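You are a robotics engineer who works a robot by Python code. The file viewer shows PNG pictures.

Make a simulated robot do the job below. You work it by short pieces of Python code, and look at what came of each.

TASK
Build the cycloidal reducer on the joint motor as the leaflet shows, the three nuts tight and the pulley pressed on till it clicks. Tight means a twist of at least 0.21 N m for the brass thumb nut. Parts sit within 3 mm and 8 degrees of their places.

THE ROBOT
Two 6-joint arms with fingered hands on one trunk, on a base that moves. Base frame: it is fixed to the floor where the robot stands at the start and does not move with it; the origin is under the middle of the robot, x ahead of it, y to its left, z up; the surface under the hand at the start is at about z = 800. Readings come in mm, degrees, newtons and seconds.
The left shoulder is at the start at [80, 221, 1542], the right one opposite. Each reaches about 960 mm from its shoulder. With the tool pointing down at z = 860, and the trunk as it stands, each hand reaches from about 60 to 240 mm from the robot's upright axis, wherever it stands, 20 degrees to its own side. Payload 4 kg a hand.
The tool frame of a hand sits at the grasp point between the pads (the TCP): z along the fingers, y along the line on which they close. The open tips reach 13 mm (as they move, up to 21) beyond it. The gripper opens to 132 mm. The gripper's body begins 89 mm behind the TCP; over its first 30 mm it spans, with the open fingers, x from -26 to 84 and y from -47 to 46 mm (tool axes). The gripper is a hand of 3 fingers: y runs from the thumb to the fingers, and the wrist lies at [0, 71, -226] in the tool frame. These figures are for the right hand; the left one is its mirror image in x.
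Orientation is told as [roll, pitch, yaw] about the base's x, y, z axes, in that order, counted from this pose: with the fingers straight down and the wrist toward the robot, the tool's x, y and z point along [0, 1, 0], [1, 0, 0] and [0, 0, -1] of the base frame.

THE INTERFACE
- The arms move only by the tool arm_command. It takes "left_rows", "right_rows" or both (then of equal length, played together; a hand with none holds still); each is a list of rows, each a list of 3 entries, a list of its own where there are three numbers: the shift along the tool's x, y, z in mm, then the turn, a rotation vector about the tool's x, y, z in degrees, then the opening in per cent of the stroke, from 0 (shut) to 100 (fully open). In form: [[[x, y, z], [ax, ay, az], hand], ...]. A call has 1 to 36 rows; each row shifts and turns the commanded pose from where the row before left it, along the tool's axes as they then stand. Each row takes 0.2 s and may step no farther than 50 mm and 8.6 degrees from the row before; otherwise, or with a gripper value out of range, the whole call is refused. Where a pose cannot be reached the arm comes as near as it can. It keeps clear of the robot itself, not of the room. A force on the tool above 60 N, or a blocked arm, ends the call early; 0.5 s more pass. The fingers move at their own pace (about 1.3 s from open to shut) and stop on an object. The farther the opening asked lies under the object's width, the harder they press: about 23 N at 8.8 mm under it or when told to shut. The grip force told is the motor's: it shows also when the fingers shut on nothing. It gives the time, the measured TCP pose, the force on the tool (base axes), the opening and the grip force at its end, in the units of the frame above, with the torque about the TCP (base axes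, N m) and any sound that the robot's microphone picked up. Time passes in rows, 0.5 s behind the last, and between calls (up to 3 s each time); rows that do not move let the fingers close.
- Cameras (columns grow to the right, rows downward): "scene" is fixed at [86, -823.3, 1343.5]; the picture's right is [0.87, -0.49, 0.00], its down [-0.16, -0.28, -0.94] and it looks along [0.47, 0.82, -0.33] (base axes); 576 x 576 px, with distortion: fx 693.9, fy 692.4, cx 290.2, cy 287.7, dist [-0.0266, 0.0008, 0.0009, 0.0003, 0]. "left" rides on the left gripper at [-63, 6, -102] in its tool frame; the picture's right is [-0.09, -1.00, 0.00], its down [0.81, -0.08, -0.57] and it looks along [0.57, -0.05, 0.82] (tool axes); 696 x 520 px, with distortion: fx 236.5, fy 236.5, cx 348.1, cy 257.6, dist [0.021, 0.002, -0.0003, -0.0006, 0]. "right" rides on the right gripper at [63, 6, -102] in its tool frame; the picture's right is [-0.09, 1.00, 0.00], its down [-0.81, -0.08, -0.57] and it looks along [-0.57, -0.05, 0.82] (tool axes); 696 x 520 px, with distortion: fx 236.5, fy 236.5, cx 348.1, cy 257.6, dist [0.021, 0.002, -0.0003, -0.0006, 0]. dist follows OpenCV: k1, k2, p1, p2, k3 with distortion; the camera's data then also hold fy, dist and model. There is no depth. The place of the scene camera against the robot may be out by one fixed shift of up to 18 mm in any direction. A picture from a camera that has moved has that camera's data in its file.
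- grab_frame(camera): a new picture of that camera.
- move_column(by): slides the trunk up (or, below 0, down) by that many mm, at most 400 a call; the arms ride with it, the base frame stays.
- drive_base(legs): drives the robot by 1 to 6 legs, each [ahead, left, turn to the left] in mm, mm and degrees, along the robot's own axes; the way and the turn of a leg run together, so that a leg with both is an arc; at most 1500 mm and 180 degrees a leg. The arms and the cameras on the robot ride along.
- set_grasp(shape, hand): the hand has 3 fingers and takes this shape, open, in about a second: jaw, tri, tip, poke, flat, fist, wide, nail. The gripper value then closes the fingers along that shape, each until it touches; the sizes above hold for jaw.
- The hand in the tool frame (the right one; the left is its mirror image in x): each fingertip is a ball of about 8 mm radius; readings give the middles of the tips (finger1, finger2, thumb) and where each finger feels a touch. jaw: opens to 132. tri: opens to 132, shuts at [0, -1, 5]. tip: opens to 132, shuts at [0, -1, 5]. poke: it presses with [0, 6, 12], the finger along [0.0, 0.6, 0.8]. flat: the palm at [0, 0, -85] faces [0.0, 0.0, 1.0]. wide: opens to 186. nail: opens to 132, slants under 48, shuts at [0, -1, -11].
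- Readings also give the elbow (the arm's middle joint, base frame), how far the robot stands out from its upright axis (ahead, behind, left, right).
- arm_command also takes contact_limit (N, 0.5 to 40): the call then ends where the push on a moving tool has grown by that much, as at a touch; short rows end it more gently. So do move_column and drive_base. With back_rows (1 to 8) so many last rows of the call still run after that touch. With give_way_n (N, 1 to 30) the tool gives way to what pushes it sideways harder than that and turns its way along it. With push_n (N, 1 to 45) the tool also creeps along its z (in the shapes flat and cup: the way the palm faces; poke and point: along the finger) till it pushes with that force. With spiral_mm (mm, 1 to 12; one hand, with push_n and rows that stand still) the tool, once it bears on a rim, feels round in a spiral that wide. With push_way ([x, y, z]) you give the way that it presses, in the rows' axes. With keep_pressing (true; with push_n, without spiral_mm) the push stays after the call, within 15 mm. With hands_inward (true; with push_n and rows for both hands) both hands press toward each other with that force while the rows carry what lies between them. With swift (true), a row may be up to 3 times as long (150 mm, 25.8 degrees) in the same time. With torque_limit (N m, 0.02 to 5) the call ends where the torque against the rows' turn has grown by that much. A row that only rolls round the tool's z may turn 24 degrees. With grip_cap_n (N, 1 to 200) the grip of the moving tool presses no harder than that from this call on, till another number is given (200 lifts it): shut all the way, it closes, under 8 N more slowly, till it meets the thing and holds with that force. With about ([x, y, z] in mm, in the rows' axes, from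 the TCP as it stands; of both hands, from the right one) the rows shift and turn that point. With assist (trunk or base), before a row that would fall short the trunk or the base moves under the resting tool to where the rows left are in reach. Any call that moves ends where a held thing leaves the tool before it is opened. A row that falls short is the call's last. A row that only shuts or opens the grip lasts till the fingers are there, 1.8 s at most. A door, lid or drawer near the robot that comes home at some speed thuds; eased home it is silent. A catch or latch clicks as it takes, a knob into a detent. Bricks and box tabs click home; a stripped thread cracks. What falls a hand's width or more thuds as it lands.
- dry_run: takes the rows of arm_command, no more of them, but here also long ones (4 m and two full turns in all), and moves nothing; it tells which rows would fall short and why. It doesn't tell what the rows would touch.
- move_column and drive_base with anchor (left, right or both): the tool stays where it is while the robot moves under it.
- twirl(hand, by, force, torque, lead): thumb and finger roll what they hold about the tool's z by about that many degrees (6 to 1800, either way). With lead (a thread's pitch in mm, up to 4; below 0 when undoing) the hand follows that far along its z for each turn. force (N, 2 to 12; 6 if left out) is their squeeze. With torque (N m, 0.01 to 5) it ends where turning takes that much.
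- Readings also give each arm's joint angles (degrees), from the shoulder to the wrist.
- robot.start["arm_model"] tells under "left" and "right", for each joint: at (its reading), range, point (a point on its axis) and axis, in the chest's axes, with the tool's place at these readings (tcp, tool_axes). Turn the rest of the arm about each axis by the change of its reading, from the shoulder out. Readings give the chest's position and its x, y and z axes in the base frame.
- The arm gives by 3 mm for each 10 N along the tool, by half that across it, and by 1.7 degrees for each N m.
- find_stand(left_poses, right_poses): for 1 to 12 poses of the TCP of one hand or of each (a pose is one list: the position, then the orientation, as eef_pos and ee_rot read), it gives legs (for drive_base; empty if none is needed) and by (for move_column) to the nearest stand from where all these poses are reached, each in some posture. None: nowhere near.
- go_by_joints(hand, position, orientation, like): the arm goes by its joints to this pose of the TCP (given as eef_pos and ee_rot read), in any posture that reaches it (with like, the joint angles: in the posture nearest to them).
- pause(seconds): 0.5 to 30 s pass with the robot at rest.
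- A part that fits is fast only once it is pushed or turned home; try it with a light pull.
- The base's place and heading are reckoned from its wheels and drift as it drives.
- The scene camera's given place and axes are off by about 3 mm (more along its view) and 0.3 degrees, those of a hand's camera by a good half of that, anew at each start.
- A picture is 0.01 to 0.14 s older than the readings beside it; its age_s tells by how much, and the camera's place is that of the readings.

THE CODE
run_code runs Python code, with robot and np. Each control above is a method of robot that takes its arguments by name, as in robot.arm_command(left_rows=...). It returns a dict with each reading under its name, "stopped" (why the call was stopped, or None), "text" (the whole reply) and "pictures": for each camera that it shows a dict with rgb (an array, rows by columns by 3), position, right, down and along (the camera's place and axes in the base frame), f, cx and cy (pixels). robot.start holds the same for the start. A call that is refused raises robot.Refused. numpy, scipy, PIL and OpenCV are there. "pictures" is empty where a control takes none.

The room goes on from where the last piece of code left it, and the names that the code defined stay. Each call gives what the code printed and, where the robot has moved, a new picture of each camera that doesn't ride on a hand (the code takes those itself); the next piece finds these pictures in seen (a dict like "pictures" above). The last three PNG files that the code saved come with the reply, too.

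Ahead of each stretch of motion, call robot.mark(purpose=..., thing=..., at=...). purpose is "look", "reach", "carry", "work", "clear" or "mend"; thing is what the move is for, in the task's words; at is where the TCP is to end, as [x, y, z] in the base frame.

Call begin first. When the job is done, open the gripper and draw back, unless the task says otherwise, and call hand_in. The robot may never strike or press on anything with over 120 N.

Request:
begin()

```text
The code runs in /workdir/runs/start0.
time_s: 0.0
left_eef_pos: [728.5, 221.6, 1025.1]
left_ee_rot: [0.0, -28.7, 0.0]
left_ft_force: [0.8, -0.1, 0.0]
left_wrist_torque: [0.04, -0.04, 0.02]
left_finger_gap: 132.0
left_gripper_force: 0.1
left_shape: jaw
left_fingertips: [[-11.3, 74.2, 5.2], [11.4, 73.6, 5.0], [-0.1, -75.2, 3.5]]
left_joint angles: [0.0, 36.5, 0.0, 59.4, 0.0, -107.0, 0.0]
left_elbow: [332.7, 221.4, 1264.5]
right_eef_pos: [681.8, -48.7, 1117.4]
right_ee_rot: [-0.2, 0.3, 0.1]
right_ft_force: [-0.7, 0.0, -0.7]
right_wrist_torque: [0.02, -0.01, 0.0]
right_finger_gap: 132.0
right_gripper_force: 0.1
right_shape: jaw
right_fingertips: [[12.5, 74.1, 5.2], [-11.7, 73.8, 5.4], [-0.1, -75.2, 4.2]]
right_joint angles: [-14.4, 73.9, 0.0, 0.6, 10.0, -113.4, 15.1]
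right_elbow: [440.5, -129.5, 1473.9]
trunk travel left (down, up): [-794.0, 46.0]
robot x, y, heading: [-1.0, 3.5, 0.2]
stands out: [815.0, 290.0, 293.0, 307.0]
chest position: [7.2, 0.4, 1540.9]
chest axes: [[1.0, 0.0, -0.004], [0.0, 1.0, -0.0005], [0.004, 0.0005, 1.0]]
at 0 s; pictures: scene
```

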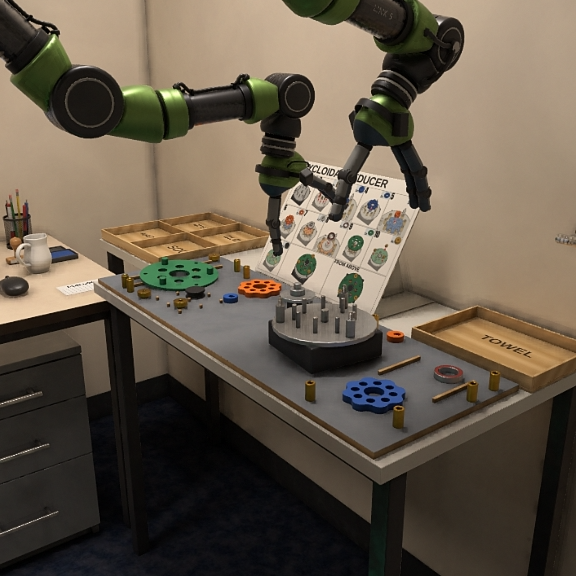

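```python
from PIL import Image
import cv2, os
print(robot.start.keys())
print(robot.start['arm_model'])
fr={}
for c in ['scene','left','right']:
    r=robot.grab_frame(camera=c)
    print(r.keys()) 
    p=r['pictures'][c]
    print({k:v for k,v in p.items() if k!='rgb'})
    fr[c]=p
    im=Image.fromarray(p['rgb'])
    im=im.resize((im.width*2,im.height*2),Image.LANCZOS)
    im.save(f'{c}0.png')
print(os.getcwd(), os.listdir('.'))
```

```text
dict_keys(['stopped', 'text', 'time_s', 'left_eef_pos', 'left_ee_rot', 'left_ft_force', 'left_wrist_torque', 'left_finger_gap', 'left_gripper_force', 'left_shape', 'left_fingertips', 'left_joint angles', 'left_elbow', 'right_eef_pos', 'right_ee_rot', 'right_ft_force', 'right_wrist_torque', 'right_finger_gap', 'right_gripper_force', 'right_shape', 'right_fingertips', 'right_joint angles', 'right_elbow', 'trunk travel left (down, up)', 'robot x, y, heading', 'stands out', 'chest position', 'chest axes', 'pictures', 'arm_model'])
{'left': {'at': [0.0, 36.48, 0.0, 59.37, 0.0, -107.03, -0.01], 'range': [[-107.0, 107.0], [-66.0, 124.0], [0.0, 0.0], [2.0, 147.0], [-164.0, 164.0], [-115.0, 115.0], [-172.0, 172.0]], 'point': [[73.4, 220.0, 104.2], [73.8, 220.0, 0.6], [141.1, 220.1, -89.6], [328.4, 220.2, -277.4], [441.2, 220.2, -303.5], [672.5, 220.2, -278.9], [659.2, 220.2, -347.7]], 'axis': [[-0.004, -0.0005, 1.0], [0.0, -1.0, -0.0005], [0.0, 0.0, 0.0], [0.0, -1.0, -0.0005], [-0.9944, 0.0001, -0.1058], [0.0, -1.0, -0.0006], [0.19, -0.0006, 0.9818]], 'slides': [False, False, False, False, False, False, False], 'tcp': [720.2, 220.3, -510.5], 'tool_axes': [[0.0001, 1.0, 0.0006], [0.8742, -0.0004, 0.4855], [0.4855, 0.0005, -0.8742]]}, 'right': {'at': [-14.36, 73.86, 0.0, 0.62, 9.96, -113.35, 15.09], 'range': [[-107.0, 107.0], [-66.0, 124.0],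 [0.0, 0.0], [2.0, 147.0], [-164.0, 164.0], [-115.0, 115.0], [-172.0, 172.0]], 'point': [[73.4, -221.7, 103.9], [73.8, -221.7, 0.3], [178.6, -194.8, -30.5], [433.3, -129.6, -66.0], [525.9, -106.0, -131.4], [743.2, -50.3, -192.7], [698.3, -50.4, -246.5]], 'axis': [[0.004, 0.0005, -1.0], [0.2481, -0.9687, 0.0005], [0.0, 0.0, 0.0], [0.2481, -0.9687, 0.0005], [0.9345, 0.2392, -0.2636], [0.2002, -0.9655, -0.1663], [-0.6406, -0.0006, -0.7679]], 'slides': [False, False, False, False, False, False, False], 'tcp': [673.1, -50.4, -418.5], 'tool_axes': [[-0.0003, 1.0, -0.0004], [1.0, 0.0003, 0.0029], [0.0029, -0.0004, -1.0]]}}
dict_keys(['stopped', 'text', 'taken', 'pictures'])
{'position': array([  86. , -823.3, 1343.5]), 'right': array([ 0.8697, -0.4936,  0.    ]), 'down': array([-0.1615, -0.2845, -0.945 ]), 'along': array([ 0.4664,  0.8219, -0.3271]), 'f': 693.9, 'cx': 290.2, 'cy': 287.7, 'fy': 692.4, 'dist': array([-0.0266,  0.0008,  0.0009,  0.0003,  0.    ]), 'model': 'radial', 'age_s': 0.108}
dict_keys(['stopped', 'text', 'taken', 'pictures'])
{'position': array([ 685. ,  157.7, 1116.6]), 'right': array([-0.874 , -0.0924, -0.477 ]), 'down': array([-0.3416,  0.8151,  0.4679]), 'along': array([ 0.3456,  0.572 , -0.7439]), 'f': 236.5, 'cx': 348.1, 'cy': 257.6, 'fy': 236.5, 'dist': array([ 0.021 ,  0.002 , -0.0003, -0.0006,  0.    ]), 'model': 'radial', 'age_s': 0.034}
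dict_keys(['stopped', 'text', 'taken', 'pictures'])
{'position': array([ 688.6,   12.7, 1219.3]), 'right': array([ 0.9957, -0.0928, -0.0054]), 'down': array([-0.0728, -0.814 ,  0.5762]), 'along': array([-0.0579, -0.5734, -0.8172]), 'f': 236.5, 'cx': 348.1, 'cy': 257.6, 'fy': 236.5, 'dist': array([ 0.021 ,  0.002 , -0.0003, -0.0006,  0.    ]), 'model': 'radial', 'age_s': 0.046}
/workdir/runs/start0 ['now.json', '.link', 'left0.png', '.new', '.mark', '.shown', 'right0.png', 'scene0.png', 'printed.txt', 'pics']
at 0 s; pictures: scene0.png, left0.png, right0.png
```

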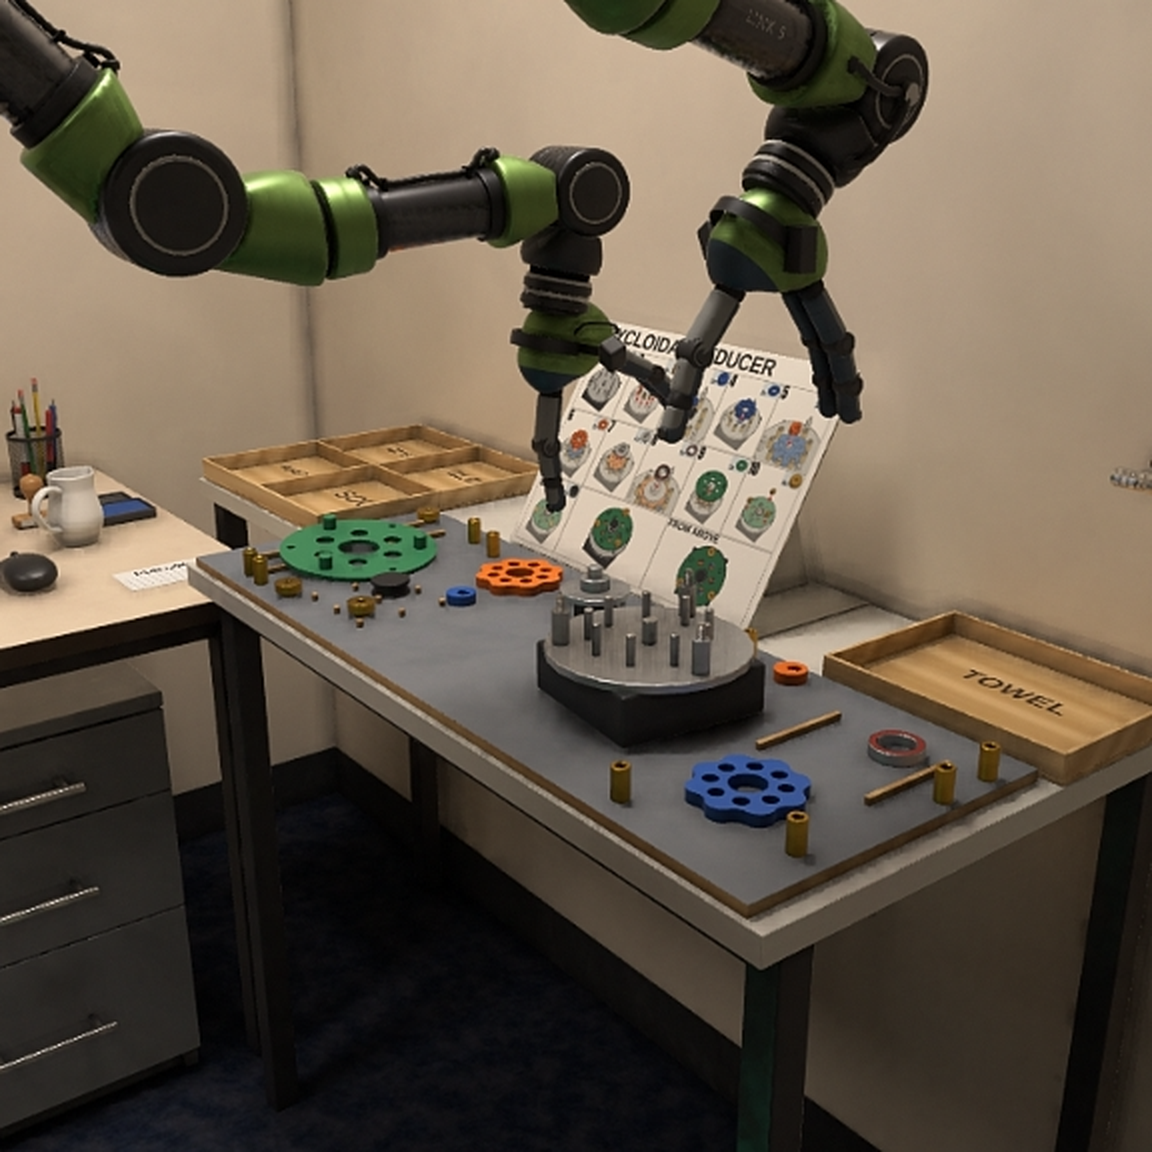

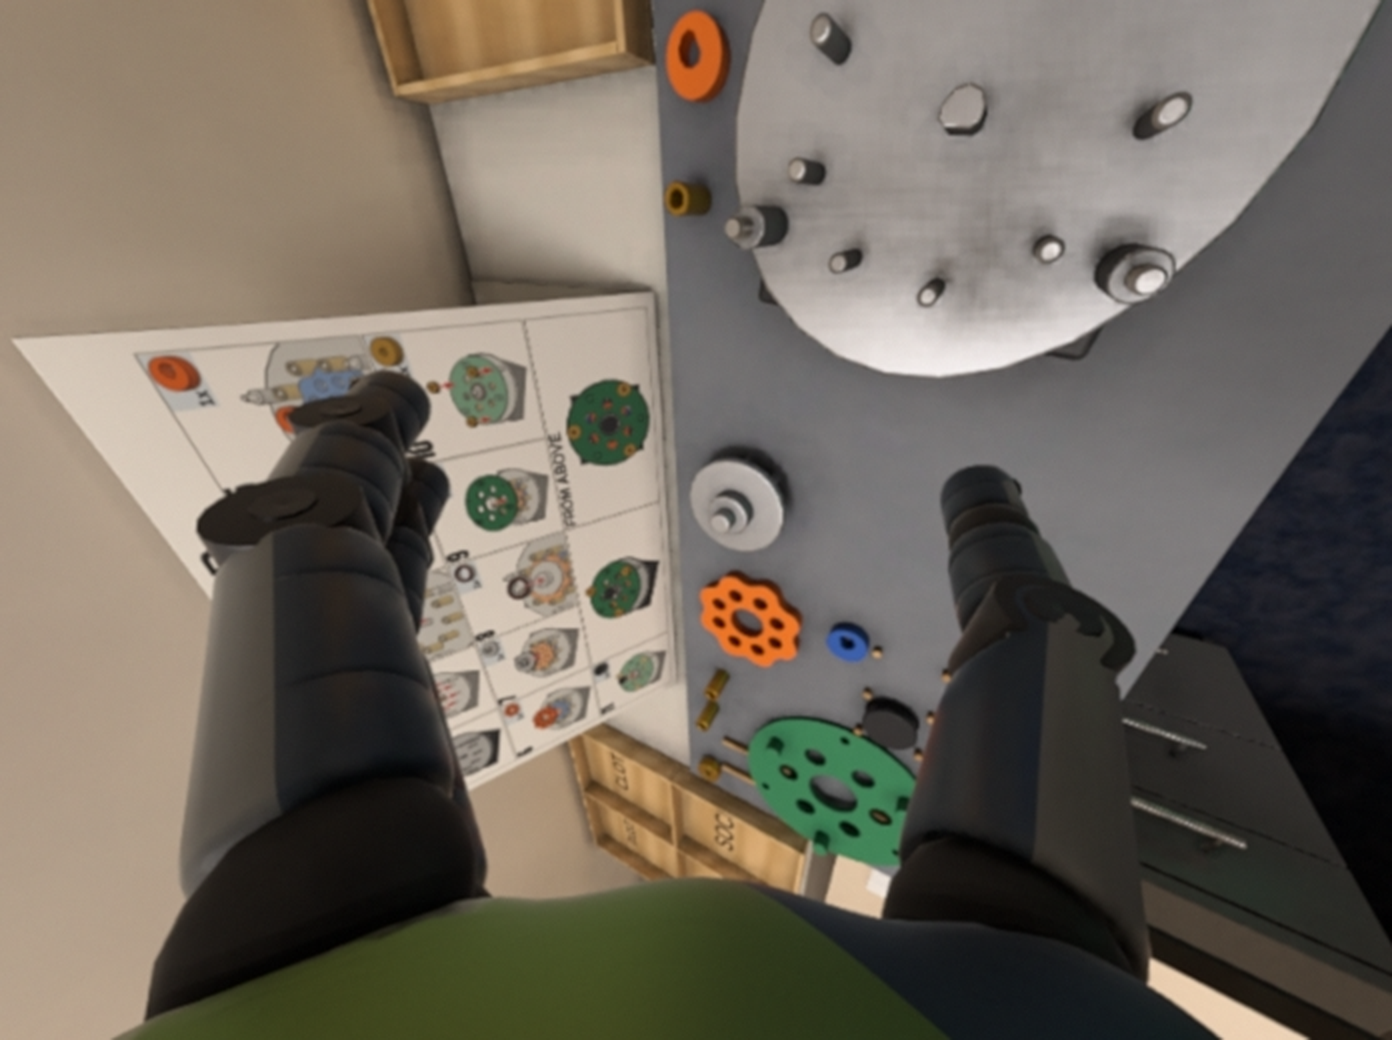

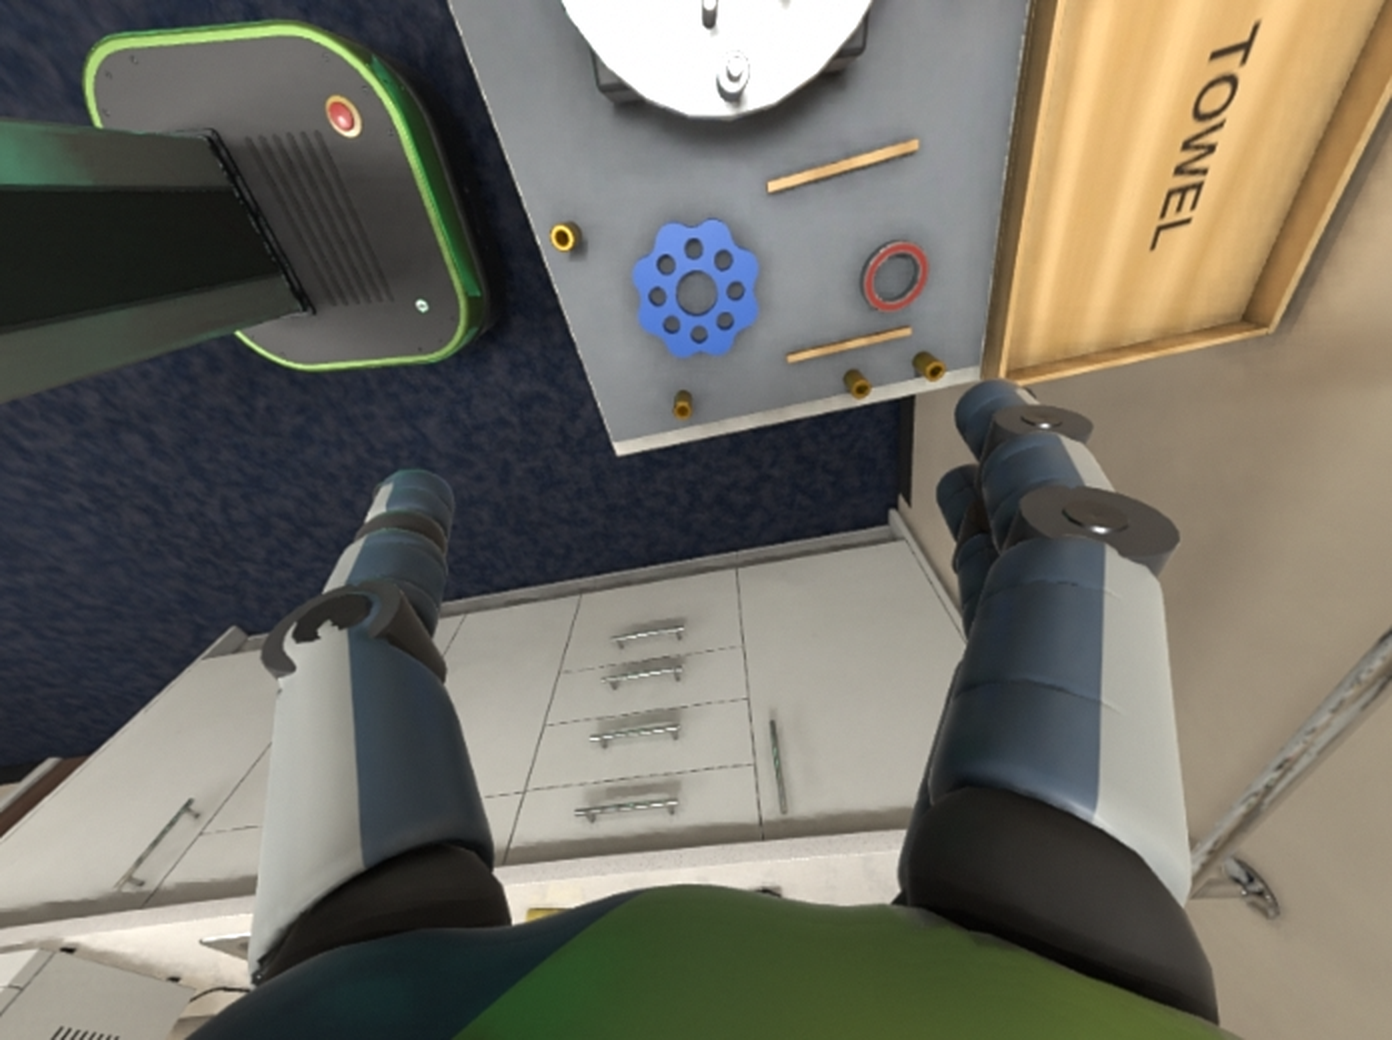

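```python
def grab(c,n=1):
    acc=None
    for i in range(n):
        p=robot.grab_frame(camera=c)['pictures'][c]
        acc=p['rgb'].astype(float) if acc is None else acc+p['rgb']
    p=dict(p); p['rgb']=np.clip(acc/n,0,255).round().astype(np.uint8); p['f32']=(acc/n).astype(np.float32)
    return p
def crop(p,box,s,name):
    im=Image.fromarray(p['rgb'] if isinstance(p,dict) else p).crop(box)
    im=im.resize((int(im.width*s),int(im.height*s)),Image.BICUBIC); im.save(name); return im
S0=grab('scene',8); L0=grab('left',8); R0=grab('right',8)
crop(S0,(245,150,435,330),7,'a.png')
crop(S0,(90,240,330,330),6,'b.png')
crop(S0,(250,270,530,450),5,'c.png')
```

```text
at 0 s; pictures: a.png, b.png, c.png
```

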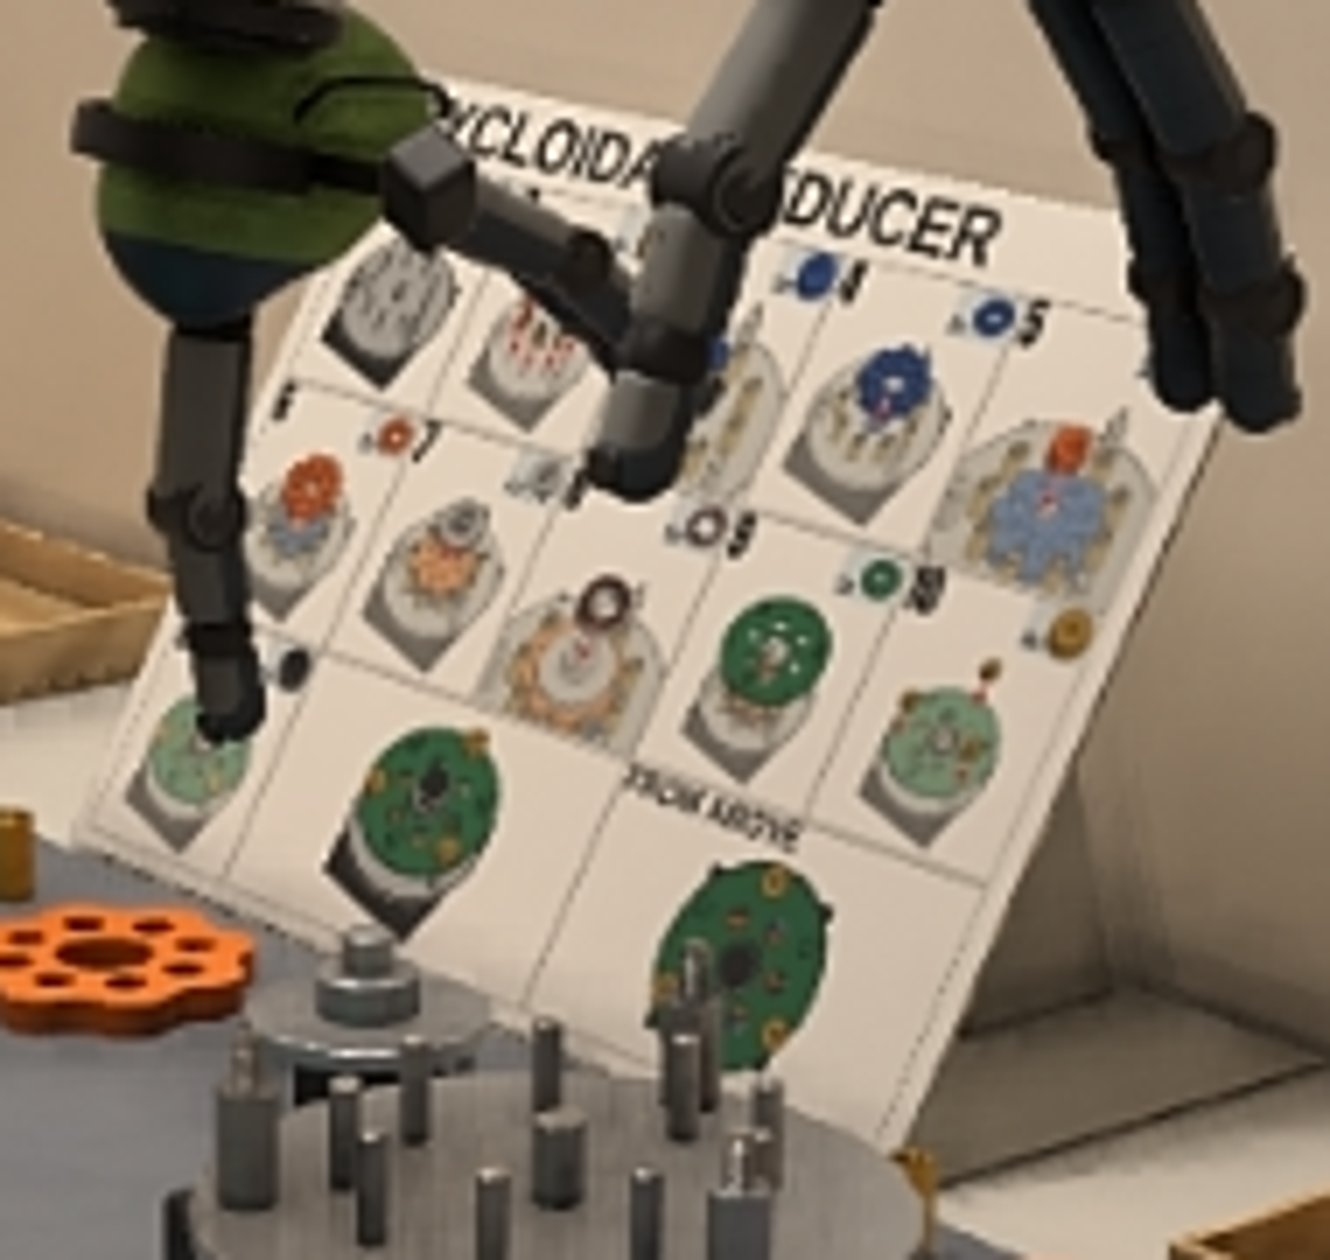

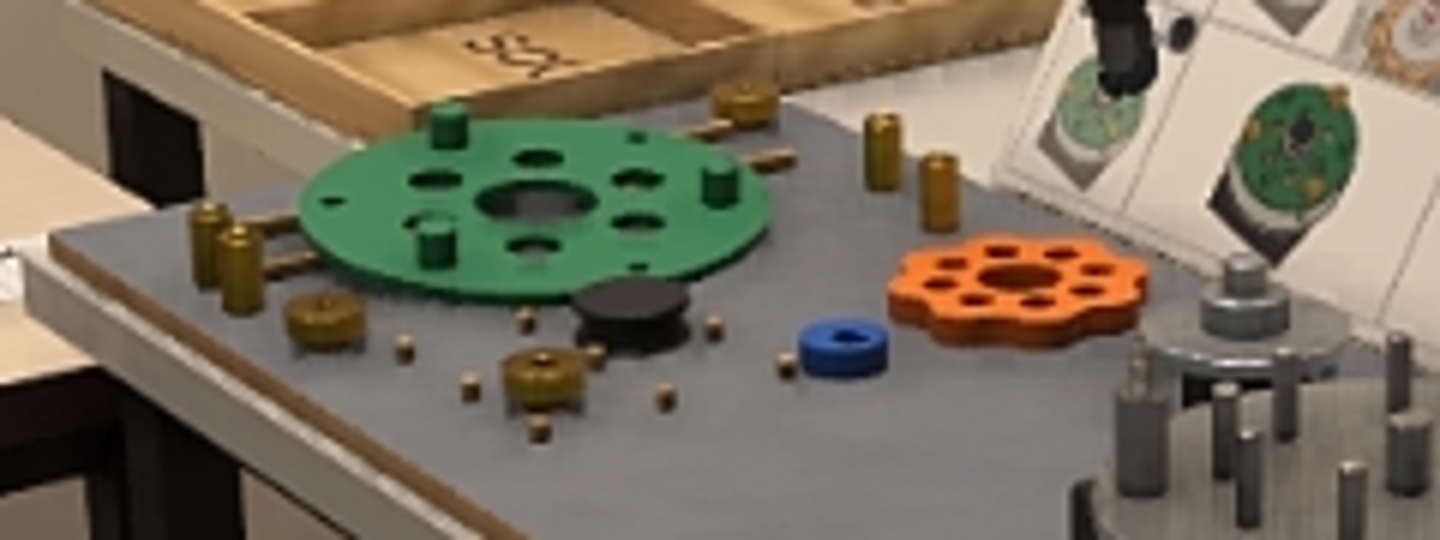

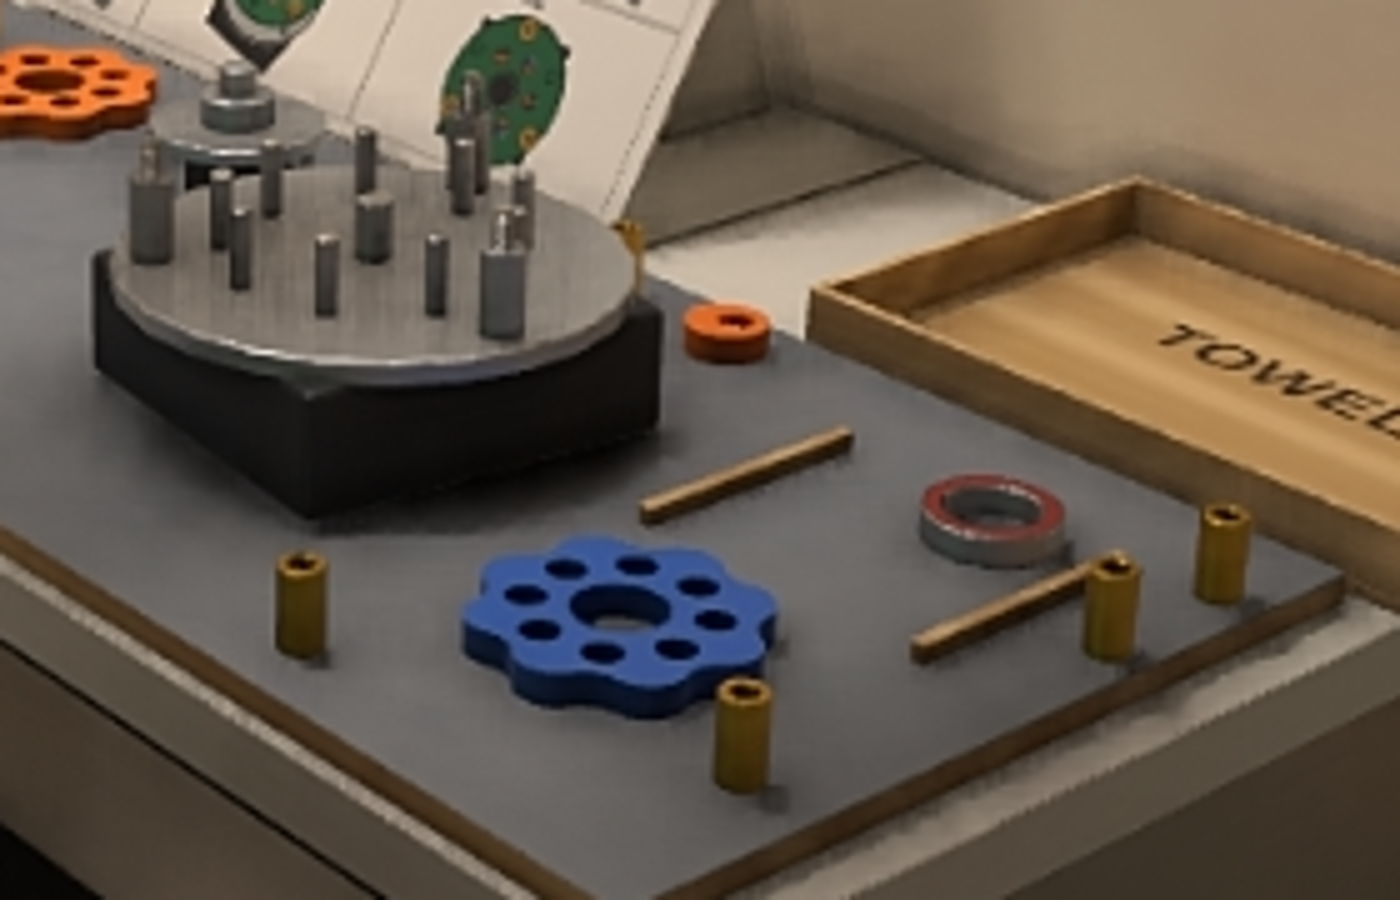

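```python
im=Image.fromarray(L0['rgb']).crop((0,130,350,400)).rotate(-90,expand=True); im.resize((im.width*4,im.height*4),Image.BICUBIC).save('a.png')
crop(L0,(320,0,696,200),4,'b.png')
crop(L0,(320,200,520,450),6,'c.png')
```

```text
at 0 s; pictures: a.png, b.png, c.png
```

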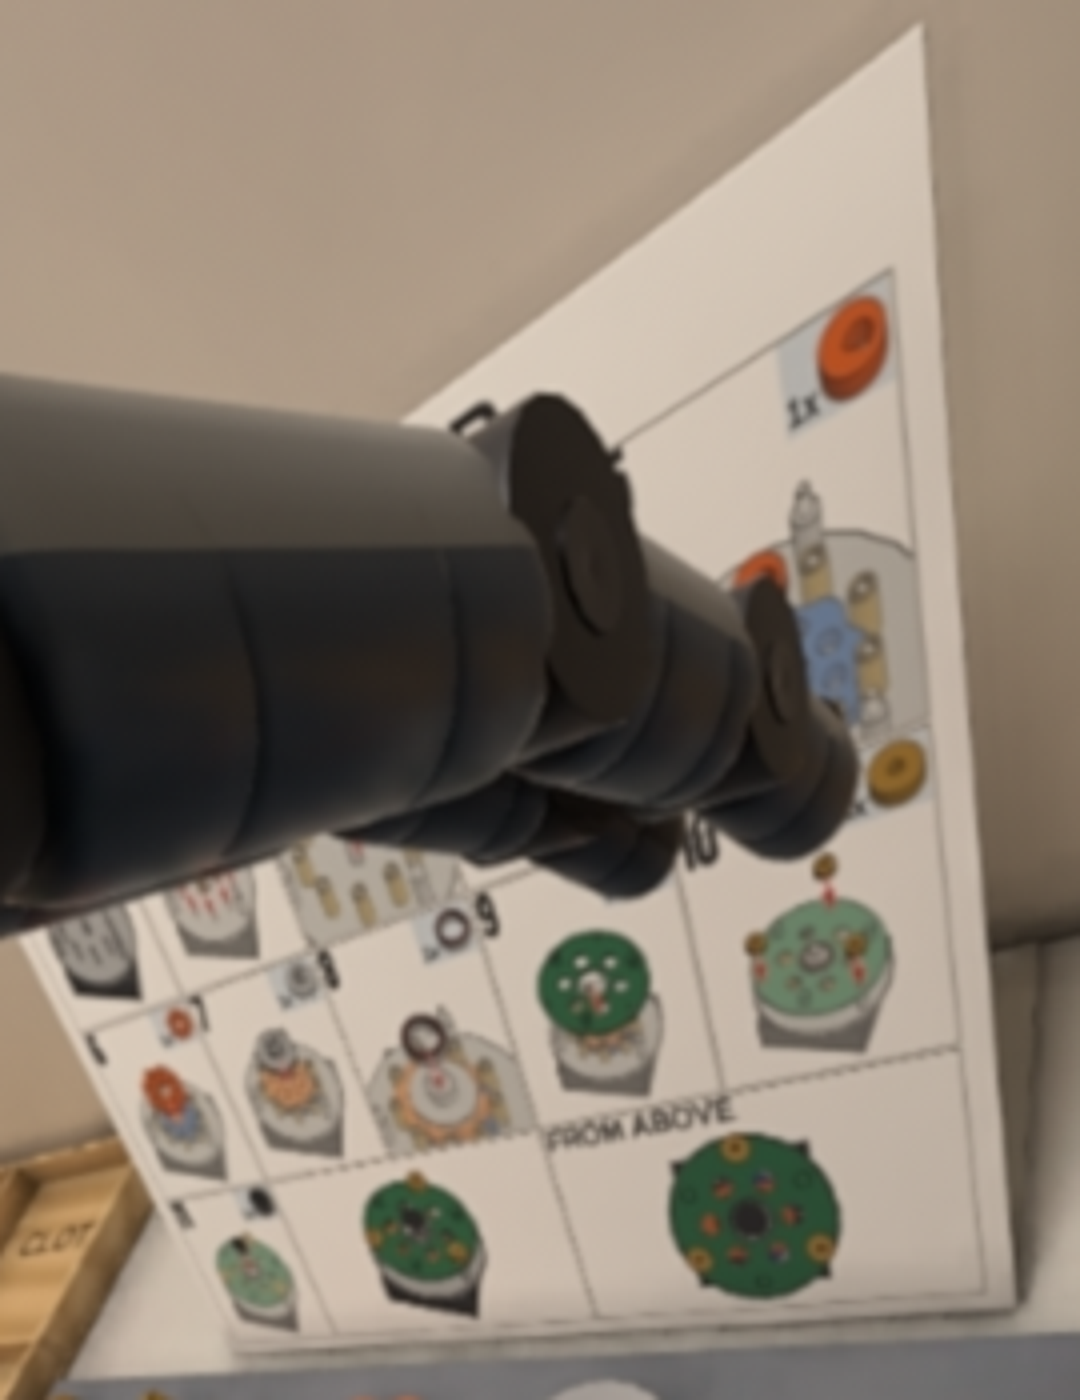

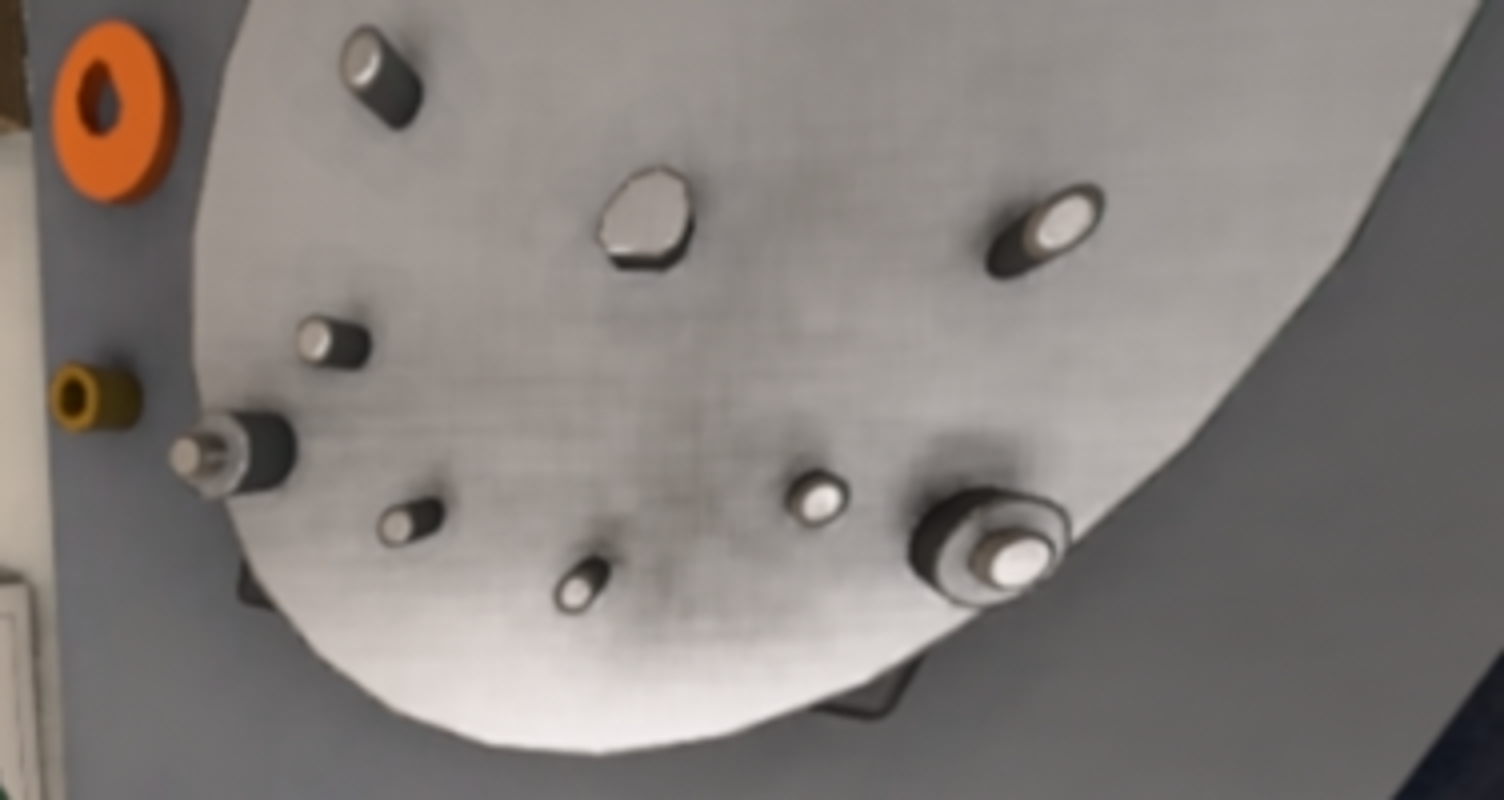

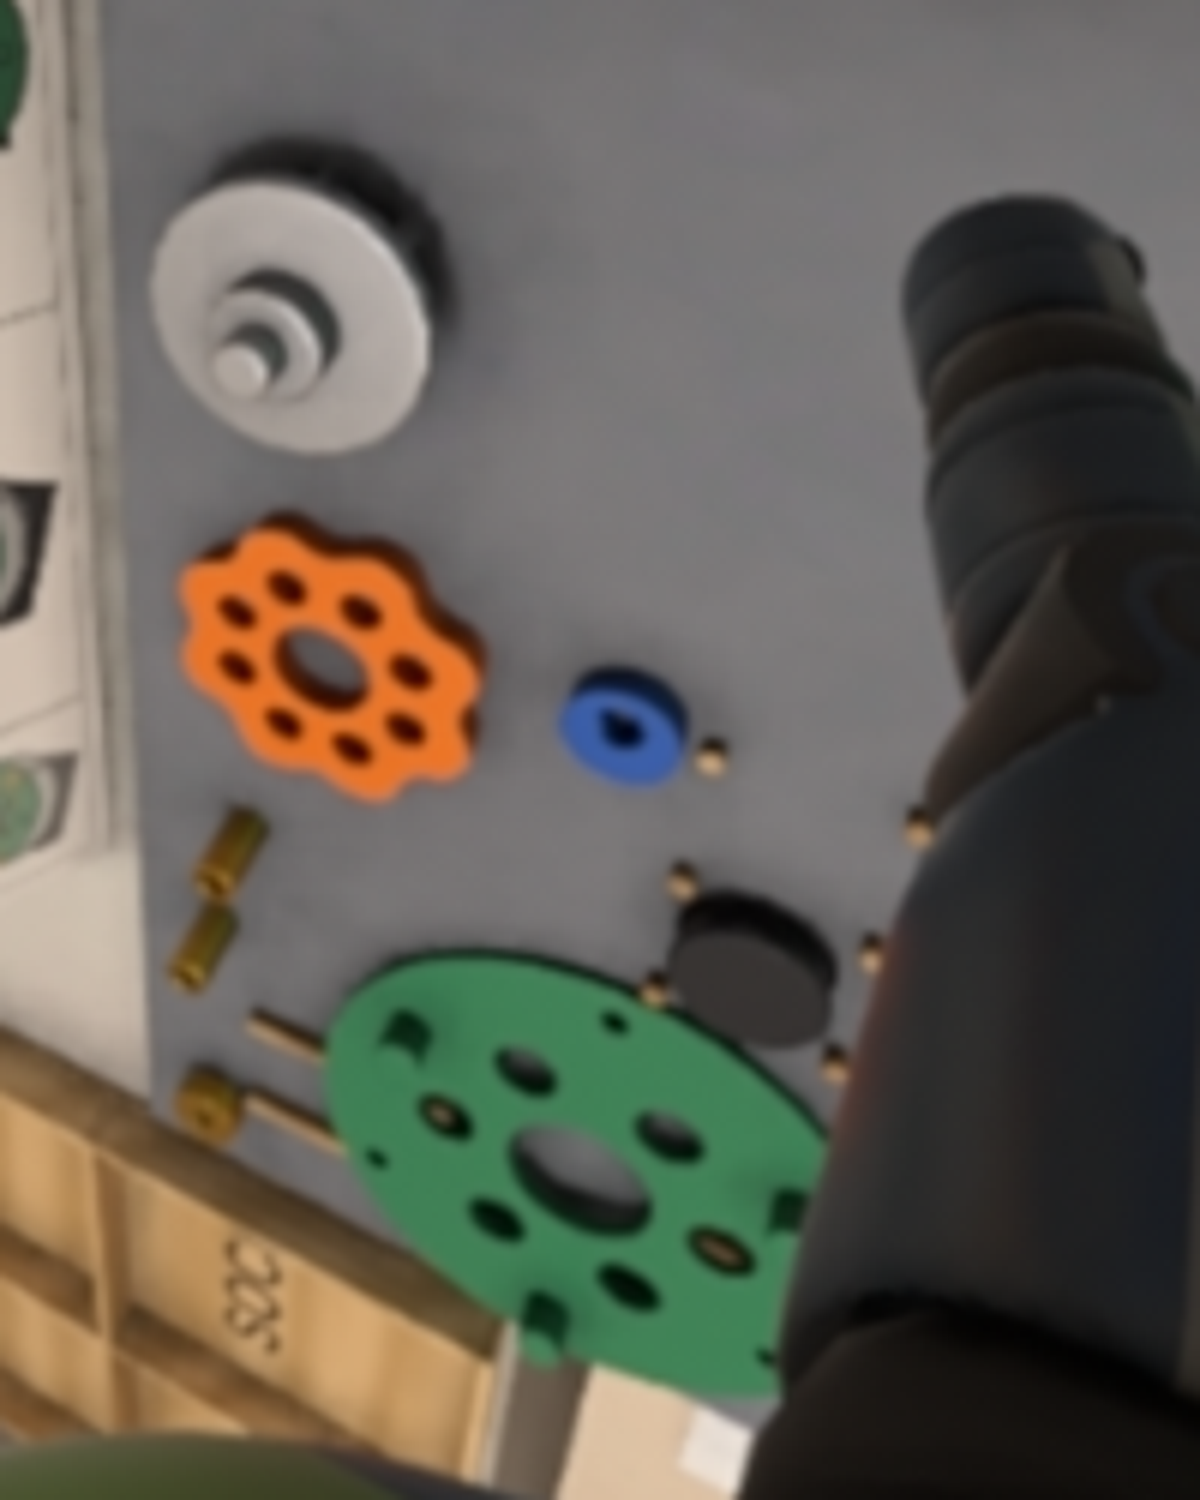

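```python
from scipy.spatial.transform import Rotation as Rot
from scipy.optimize import least_squares
np.set_printoptions(precision=2,suppress=True,linewidth=160)
def Kof(p): return np.array([[p['f'],0,p['cx']],[0,p.get('fy',p['f']),p['cy']],[0,0,1.]])
def Rof(p):
    M=np.array([p['right'],p['down'],p['along']],float)
    u,s,vt=np.linalg.svd(M); return u@vt
def proj(p,X):
    X=np.atleast_2d(np.array(X,float)); c=(X-p['position'])@Rof(p).T
    x=c[:,0]/c[:,2]; y=c[:,1]/c[:,2]; k1,k2,p1,p2,k3=p['dist']; r2=x*x+y*y
    d=1+k1*r2+k2*r2**2+k3*r2**3
    xd=x*d+2*p1*x*y+p2*(r2+2*x*x); yd=y*d+p1*(r2+2*y*y)+2*p2*x*y
    return np.c_[p['f']*xd+p['cx'],p.get('fy',p['f'])*yd+p['cy']]
def rays(p,uv):
    uv=np.atleast_2d(np.array(uv,float))
    n=cv2.undistortPointsIter(uv.reshape(-1,1,2),Kof(p),np.array(p['dist'],float),None,None,(3,30,1e-9)).reshape(-1,2)
    d=np.c_[n,np.ones(len(n))]@Rof(p); return d/np.linalg.norm(d,axis=1)[:,None]
def onz(p,uv,z):
    d=rays(p,uv); t=(z-p['position'][2])/d[:,2]; return (p['position']+d*t[:,None]).squeeze()
def tri(obs):
    A=np.zeros((3,3));b=np.zeros(3)
    for p,uv in obs:
        d=rays(p,uv)[0]; M=np.eye(3)-np.outer(d,d); A+=M;b+=M@p['position']
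    X=np.linalg.solve(A,b)
    return X,[np.linalg.norm(np.cross(X-p['position'],rays(p,uv)[0])).round(1) for p,uv in obs]
def cp(box,s,x,y): return ((x+.5)/s-.5+box[0],(y+.5)/s-.5+box[1])
Sc=lambda x,y:cp((250,270),5,x,y); Sb=lambda x,y:cp((90,240),6,x,y); Sa=lambda x,y:cp((245,150),7,x,y)
Lb=lambda x,y:cp((320,0),4,x,y); Lc=lambda x,y:cp((320,200),6,x,y); R2=lambda x,y:cp((0,0),2,x,y)
T={'bluedisc':[(S0,Sc(620,606)),(R0,R2(697,292))],
'sl1':[(S0,Sc(302,561)),(R0,R2(563,237))],
'sl2':[(S0,Sc(743,688)),(R0,R2(683,410))],
'sl3':[(S0,Sc(1114,567)),(R0,R2(860,388))],
'sl4':[(S0,Sc(1226,514)),(R0,R2(933,371))],
'bearing':[(S0,Sc(992,504)),(R0,R2(896,277))],
'studR':[(S0,Sc(506,210)),(R0,R2(735,66))],
'studL':[(S0,Sc(149,138)),(L0,Lb(1020,562))],
'studF':[(S0,Sc(471,75)),(L0,Lb(188,456))],
'shaft':[(S0,Sc(374,198)),(L0,Lb(645,212))],
'ocam':[(S0,Sc(727,319)),(L0,Lb(110,112))],
'sl5':[(S0,Sc(628,229)),(L0,Lb(74,398))],
'carrier':[(S0,Sc(238,67)),(L0,Lc(240,372))],
'odisc':[(S0,Sb(1020,276)),(L0,Lc(320,668))],
'bcam':[(S0,Sb(843,335)),(L0,Lc(622,738))],
'pulley':[(S0,Sb(632,296)),(L0,Lc(750,985))],
'cover':[(S0,Sb(537,200)),(L0,Lc(580,1180))],
'sl6':[(S0,Sb(939,158)),(L0,Lc(215,884))],
'sl7':[(S0,Sb(883,120)),(L0,Lc(187,975))],
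'nut3':[(S0,Sb(745,93)),(L0,Lc(205,1112))],
}
for k,v in T.items(): print(k,*tri(v))
```

```text
bluedisc [677.38 -51.22 840.72] [np.float64(4.0), np.float64(4.0)]
sl1 [591.11  -6.72 856.77] [np.float64(6.0), np.float64(6.0)]
sl2 [ 658.87 -134.15  857.11] [np.float64(3.4), np.float64(3.4)]
sl3 [ 800.99 -130.3   858.03] [np.float64(0.5), np.float64(0.5)]
sl4 [ 854.89 -122.27  859.16] [np.float64(0.4), np.float64(0.4)]
bearing [820.94 -55.96 843.62] [np.float64(1.6), np.float64(1.6)]
studR [703.67  53.12 932.08] [np.float64(4.8), np.float64(4.8)]
studL [638.28 173.67 929.7 ] [np.float64(7.3), np.float64(7.3)]
studF [765.36 171.04 934.92] [np.float64(2.3), np.float64(2.3)]
shaft [703.9  135.04 910.09] [np.float64(4.4), np.float64(4.4)]
ocam [839.38 111.08 844.01] [np.float64(0.3), np.float64(0.3)]
sl5 [834.2  166.54 862.02] [np.float64(0.5), np.float64(0.5)]
carrier [769.19 337.42 887.02] [np.float64(7.0), np.float64(7.0)]
odisc [748.45 462.09 844.22] [np.float64(9.9), np.float64(9.9)]
bcam [668.91 446.29 838.38] [np.float64(10.2), np.float64(10.2)]
pulley [615.83 514.83 838.92] [np.float64(11.3), np.float64(11.3)]
cover [630.48 652.36 833.47] [np.float64(11.5), np.float64(11.5)]
sl6 [764.   560.86 858.22] [np.float64(10.9), np.float64(10.9)]
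sl7 [769.86 624.   854.75] [np.float64(11.6), np.float64(11.6)]
nut3 [760.81 744.37 834.42] [np.float64(12.5), np.float64(12.5)]
at 0 s; pictures: none, as the robot has not moved
```

```python
def adj(p,dt,dr):
    q=dict(p); R=Rot.from_rotvec(np.radians(dr)).as_matrix()
    q['position']=p['position']+dt
    for k in ['right','down','along']: q[k]=R@p[k]
    return q
keys=list(T)
def unpack(x):
    return {id(S0):adj(S0,x[0:3],x[3:6]),id(L0):adj(L0,x[6:9],x[9:12]),id(R0):adj(R0,x[12:15],x[15:18])}
def res(x):
    C=unpack(x); r=[]
    for i,k in enumerate(keys):
        X=x[18+3*i:21+3*i]
        for p,uv in T[k]: r+=list((proj(C[id(p)],X)[0]-uv)/0.5)
    r+=list(x[0:3]/11)+list(x[3:6]/.3)+list(x[6:9]/1.7)+list(x[9:12]/.2)+list(x[12:15]/1.7)+list(x[15:18]/.2)
    return np.array(r)
x0=np.r_[np.zeros(18),np.concatenate([tri(T[k])[0] for k in keys])]
s=least_squares(res,x0); print(s.cost,s.x[:18].reshape(-1,3))
for i,k in enumerate(keys): print(k,s.x[18+3*i:21+3*i], s.fun[4*i:4*i+4]*.5)
C=unpack(s.x); S0a,L0a,R0a=C[id(S0)],C[id(L0)],C[id(R0)]
cov=np.linalg.inv(s.jac.T@s.jac); print(np.sqrt(np.diag(cov))[:24])
```

```text
2.9697753041763812 [[  5.66  -4.02 -11.79]
 [ -0.22   0.15  -0.19]
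 [ -0.62   0.45   0.36]
 [  0.04  -0.02   0.06]
 [  0.48  -0.35  -0.08]
 [ -0.02  -0.03  -0.04]]
bluedisc [680.91 -56.95 824.07] [-0.01  0.    0.01  0.  ]
sl1 [592.98 -11.5  841.87] [-0.01 -0.    0.01  0.  ]
sl2 [ 660.83 -142.64  842.35] [ 0.16 -0.02 -0.16 -0.09]
sl3 [ 807.4  -138.01  841.19] [-0.09  0.04  0.08  0.06]
sl4 [ 863.33 -129.34  841.67] [-0.1   0.05  0.09  0.07]
bearing [829.56 -60.84 824.53] [ 0.2  -0.07 -0.16 -0.11]
studR [709.53  52.23 913.56] [-0.24 -0.01  0.12  0.05]
studL [640.52 171.24 913.73] [-0.12 -0.03 -0.02 -0.03]
studF [777.07 172.32 913.26] [ 0.08 -0.03  0.03  0.02]
shaft [709.34 131.18 891.41] [ 0.23 -0.03  0.07  0.05]
ocam [851.04 108.2  823.48] [ 0.01 -0.01  0.01  0.  ]
sl5 [848.04 167.91 839.27] [-0.28  0.15 -0.16 -0.07]
carrier [784.68 354.92 860.53] [0.13 0.01 0.06 0.07]
odisc [760.01 478.99 821.46] [0.17 0.07 0.06 0.13]
bcam [674.65 453.07 821.93] [-0.07 -0.05 -0.02 -0.06]
pulley [619.97 516.05 826.88] [0.05 0.05 0.   0.05]
cover [634.4  649.55 823.9 ] [-0.1  -0.13  0.01 -0.12]
sl6 [774.96 577.52 838.56] [-0.05 -0.04 -0.01 -0.05]
sl7 [779.44 637.27 837.48] [0.02 0.02 0.   0.02]
nut3 [766.8  747.42 822.02] [0.08 0.09 0.   0.1 ]
[6.57 8.86 4.84 0.19 0.23 0.18 1.5  1.62 1.51 0.18 0.18 0.17 1.51 1.6  1.49 0.19 0.18 0.18 1.88 2.14 4.06 1.82 2.05 3.88]
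at 0 s; pictures: none, as the robot has not moved
```

```python
ptS=[Sc(222,174),Sc(270,146),Sc(365,131),Sc(464,142),Sc(524,173),Sc(436,239),Sc(326,239),Sc(240,209)]
pbS=[Sc(224,246),Sc(272,212),None,Sc(462,208),None,Sc(435,310),Sc(326,310),Sc(240,285)]
ptL=[Lb(820,500),Lb(574,594),Lb(395,526),Lb(316,340),Lb(362,58),None,None,Lb(1066,219)]
pbL=[None,Lb(594,573),Lb(428,513),Lb(352,345),Lb(402,105),None,None,Lb(1008,255)]
for i in range(8):
    for a,b in [(ptS,ptL),(pbS,pbL)]:
        if a[i] and b[i]:
            X,e=tri([(S0a,a[i]),(L0a,b[i])]); d=X[:2]-[709.3,131.5]; print(i,X,e,np.hypot(*d).round(1),np.degrees(np.arctan2(d[1],d[0])).round(1))
# board corners etc
for z in [808,812]:
    print(z,[onz(S0a,cp((0,0),2,*u),z) for u in [(749,908),(1037,770),(197,556)]],onz(R0a,R2(613,441),z))
print('table',[onz(S0a,cp((0,0),2,*u),800) for u in [(764,937),(187,561),(513,537),(752,630)]])
AM=robot.start['arm_model']
def Rrpy(rpy):
    return Rot.from_euler('xyz',rpy,degrees=True).as_matrix()@np.array([[0,1,0],[1,0,0],[0,0,-1.]]).T
def rpy_of(R): return Rot.from_matrix(R@np.array([[0,1,0],[1,0,0],[0,0,-1.]])).as_euler('xyz',degrees=True)
print(Rrpy(robot.start['left_ee_rot']).T, Rrpy(robot.start['right_ee_rot']).T)
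for h,p in [('left',L0),('right',R0)]:
    R=Rrpy(robot.start[h+'_ee_rot']); print(R.T@(p['position']-robot.start[h+'_eef_pos']),(Rof(p)@R))
print(robot.start['text'])
print(open('now.json').read()[:600])
```

```text
0 [667.36 166.95 896.58] [np.float64(0.4), np.float64(0.4)] 54.9 139.8
1 [699.56 187.04 894.77] [np.float64(0.0), np.float64(0.0)] 56.4 99.9
1 [699.21 185.59 869.56] [np.float64(0.4), np.float64(0.4)] 55.0 100.6
2 [736.57 180.43 896.02] [np.float64(0.4), np.float64(0.4)] 56.0 60.9
3 [760.45 151.65 896.49] [np.float64(0.0), np.float64(0.0)] 55.0 21.5
3 [760.65 151.37 870.92] [np.float64(0.5), np.float64(0.5)] 55.1 21.2
4 [760.87 113.96 896.79] [np.float64(0.2), np.float64(0.2)] 54.5 -18.8
7 [654.41 131.81 897.65] [np.float64(0.2), np.float64(0.2)] 54.9 179.7
7 [655.29 132.8  868.78] [np.float64(0.0), np.float64(0.0)] 54.0 178.6
808 [array([ 592.67, -180.07,  808.  ]), array([ 916.57, -133.45,  808.  ]), array([470.55, 756.05, 808.  ])] [ 588.35 -182.05  808.  ]
812 [array([ 588.84, -185.01,  812.  ]), array([ 910.27, -138.75,  812.  ]), array([467.66, 743.96, 812.  ])] [ 589.33 -180.16  812.  ]
table [array([ 588.33, -203.28,  800.  ]), array([460.85, 767.43, 800.  ]), array([841.87, 656.8 , 800.  ]), array([912.54, 250.05, 800.  ])]
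[[ 0.    1.    0.  ]
 [ 0.88  0.    0.48]
 [ 0.48  0.   -0.88]] [[-0.    1.   -0.  ]
 [ 1.    0.   -0.01]
 [-0.01 -0.   -1.  ]]
[ -63.9     5.78 -101.15] [[-0.09 -1.   -0.  ]
 [ 0.82 -0.07 -0.57]
 [ 0.57 -0.05  0.82]]
[  61.03    6.37 -102.15] [[-0.09  1.    0.  ]
 [-0.82 -0.08 -0.57]
 [-0.57 -0.05  0.82]]
time_s: 0.0
left_eef_pos: [728.5, 221.6, 1025.1]
left_ee_rot: [0.0, -28.7, 0.0]
left_ft_force: [0.8, -0.1, 0.0]
left_wrist_torque: [0.04, -0.04, 0.02]
left_finger_gap: 132.0
left_gripper_force: 0.1
left_shape: jaw
left_fingertips: [[-11.3, 74.2, 5.2], [11.4, 73.6, 5.0], [-0.1, -75.2, 3.5]]
left_joint angles: [0.0, 36.5, 0.0, 59.4, 0.0, -107.0, 0.0]
left_elbow: [332.7, 221.4, 1264.5]
right_eef_pos: [681.8, -48.7, 1117.4]
right_ee_rot: [-0.2, 0.3, 0.1]
right_ft_force: [-0.7, 0.0, -0.7]
right_wrist_torque: [0.02, -0.01, 0.0]
right_finger_gap: 132.0
right_gripper_force: 0.1
right_shape: jaw
right_fingertips: [[12.5, 74.1, 5.2], [-11.7, 73.8, 5.4], [-0.1, -75.2, 4.2]]
right_joint angles: [-14.4, 73.9, 0.0, 0.6, 10.0, -113.4, 15.1]
right_elbow: [440.5, -129.5, 1473.9]
trunk travel left (down, up): [-794.0, 46.0]
robot x, y, heading: [-1.0, 3.5, 0.2]
stands out: [815.0, 290.0, 293.0, 307.0]
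chest position: [7.2, 0.4, 1540.9]
chest axes: [[1.0, 0.0, -0.004], [0.0, 1.0, -0.0005], [0.004, 0.0005, 1.0]]
{"scene": "pics/001_scene"}
at 0 s; pictures: none, as the robot has not moved
```

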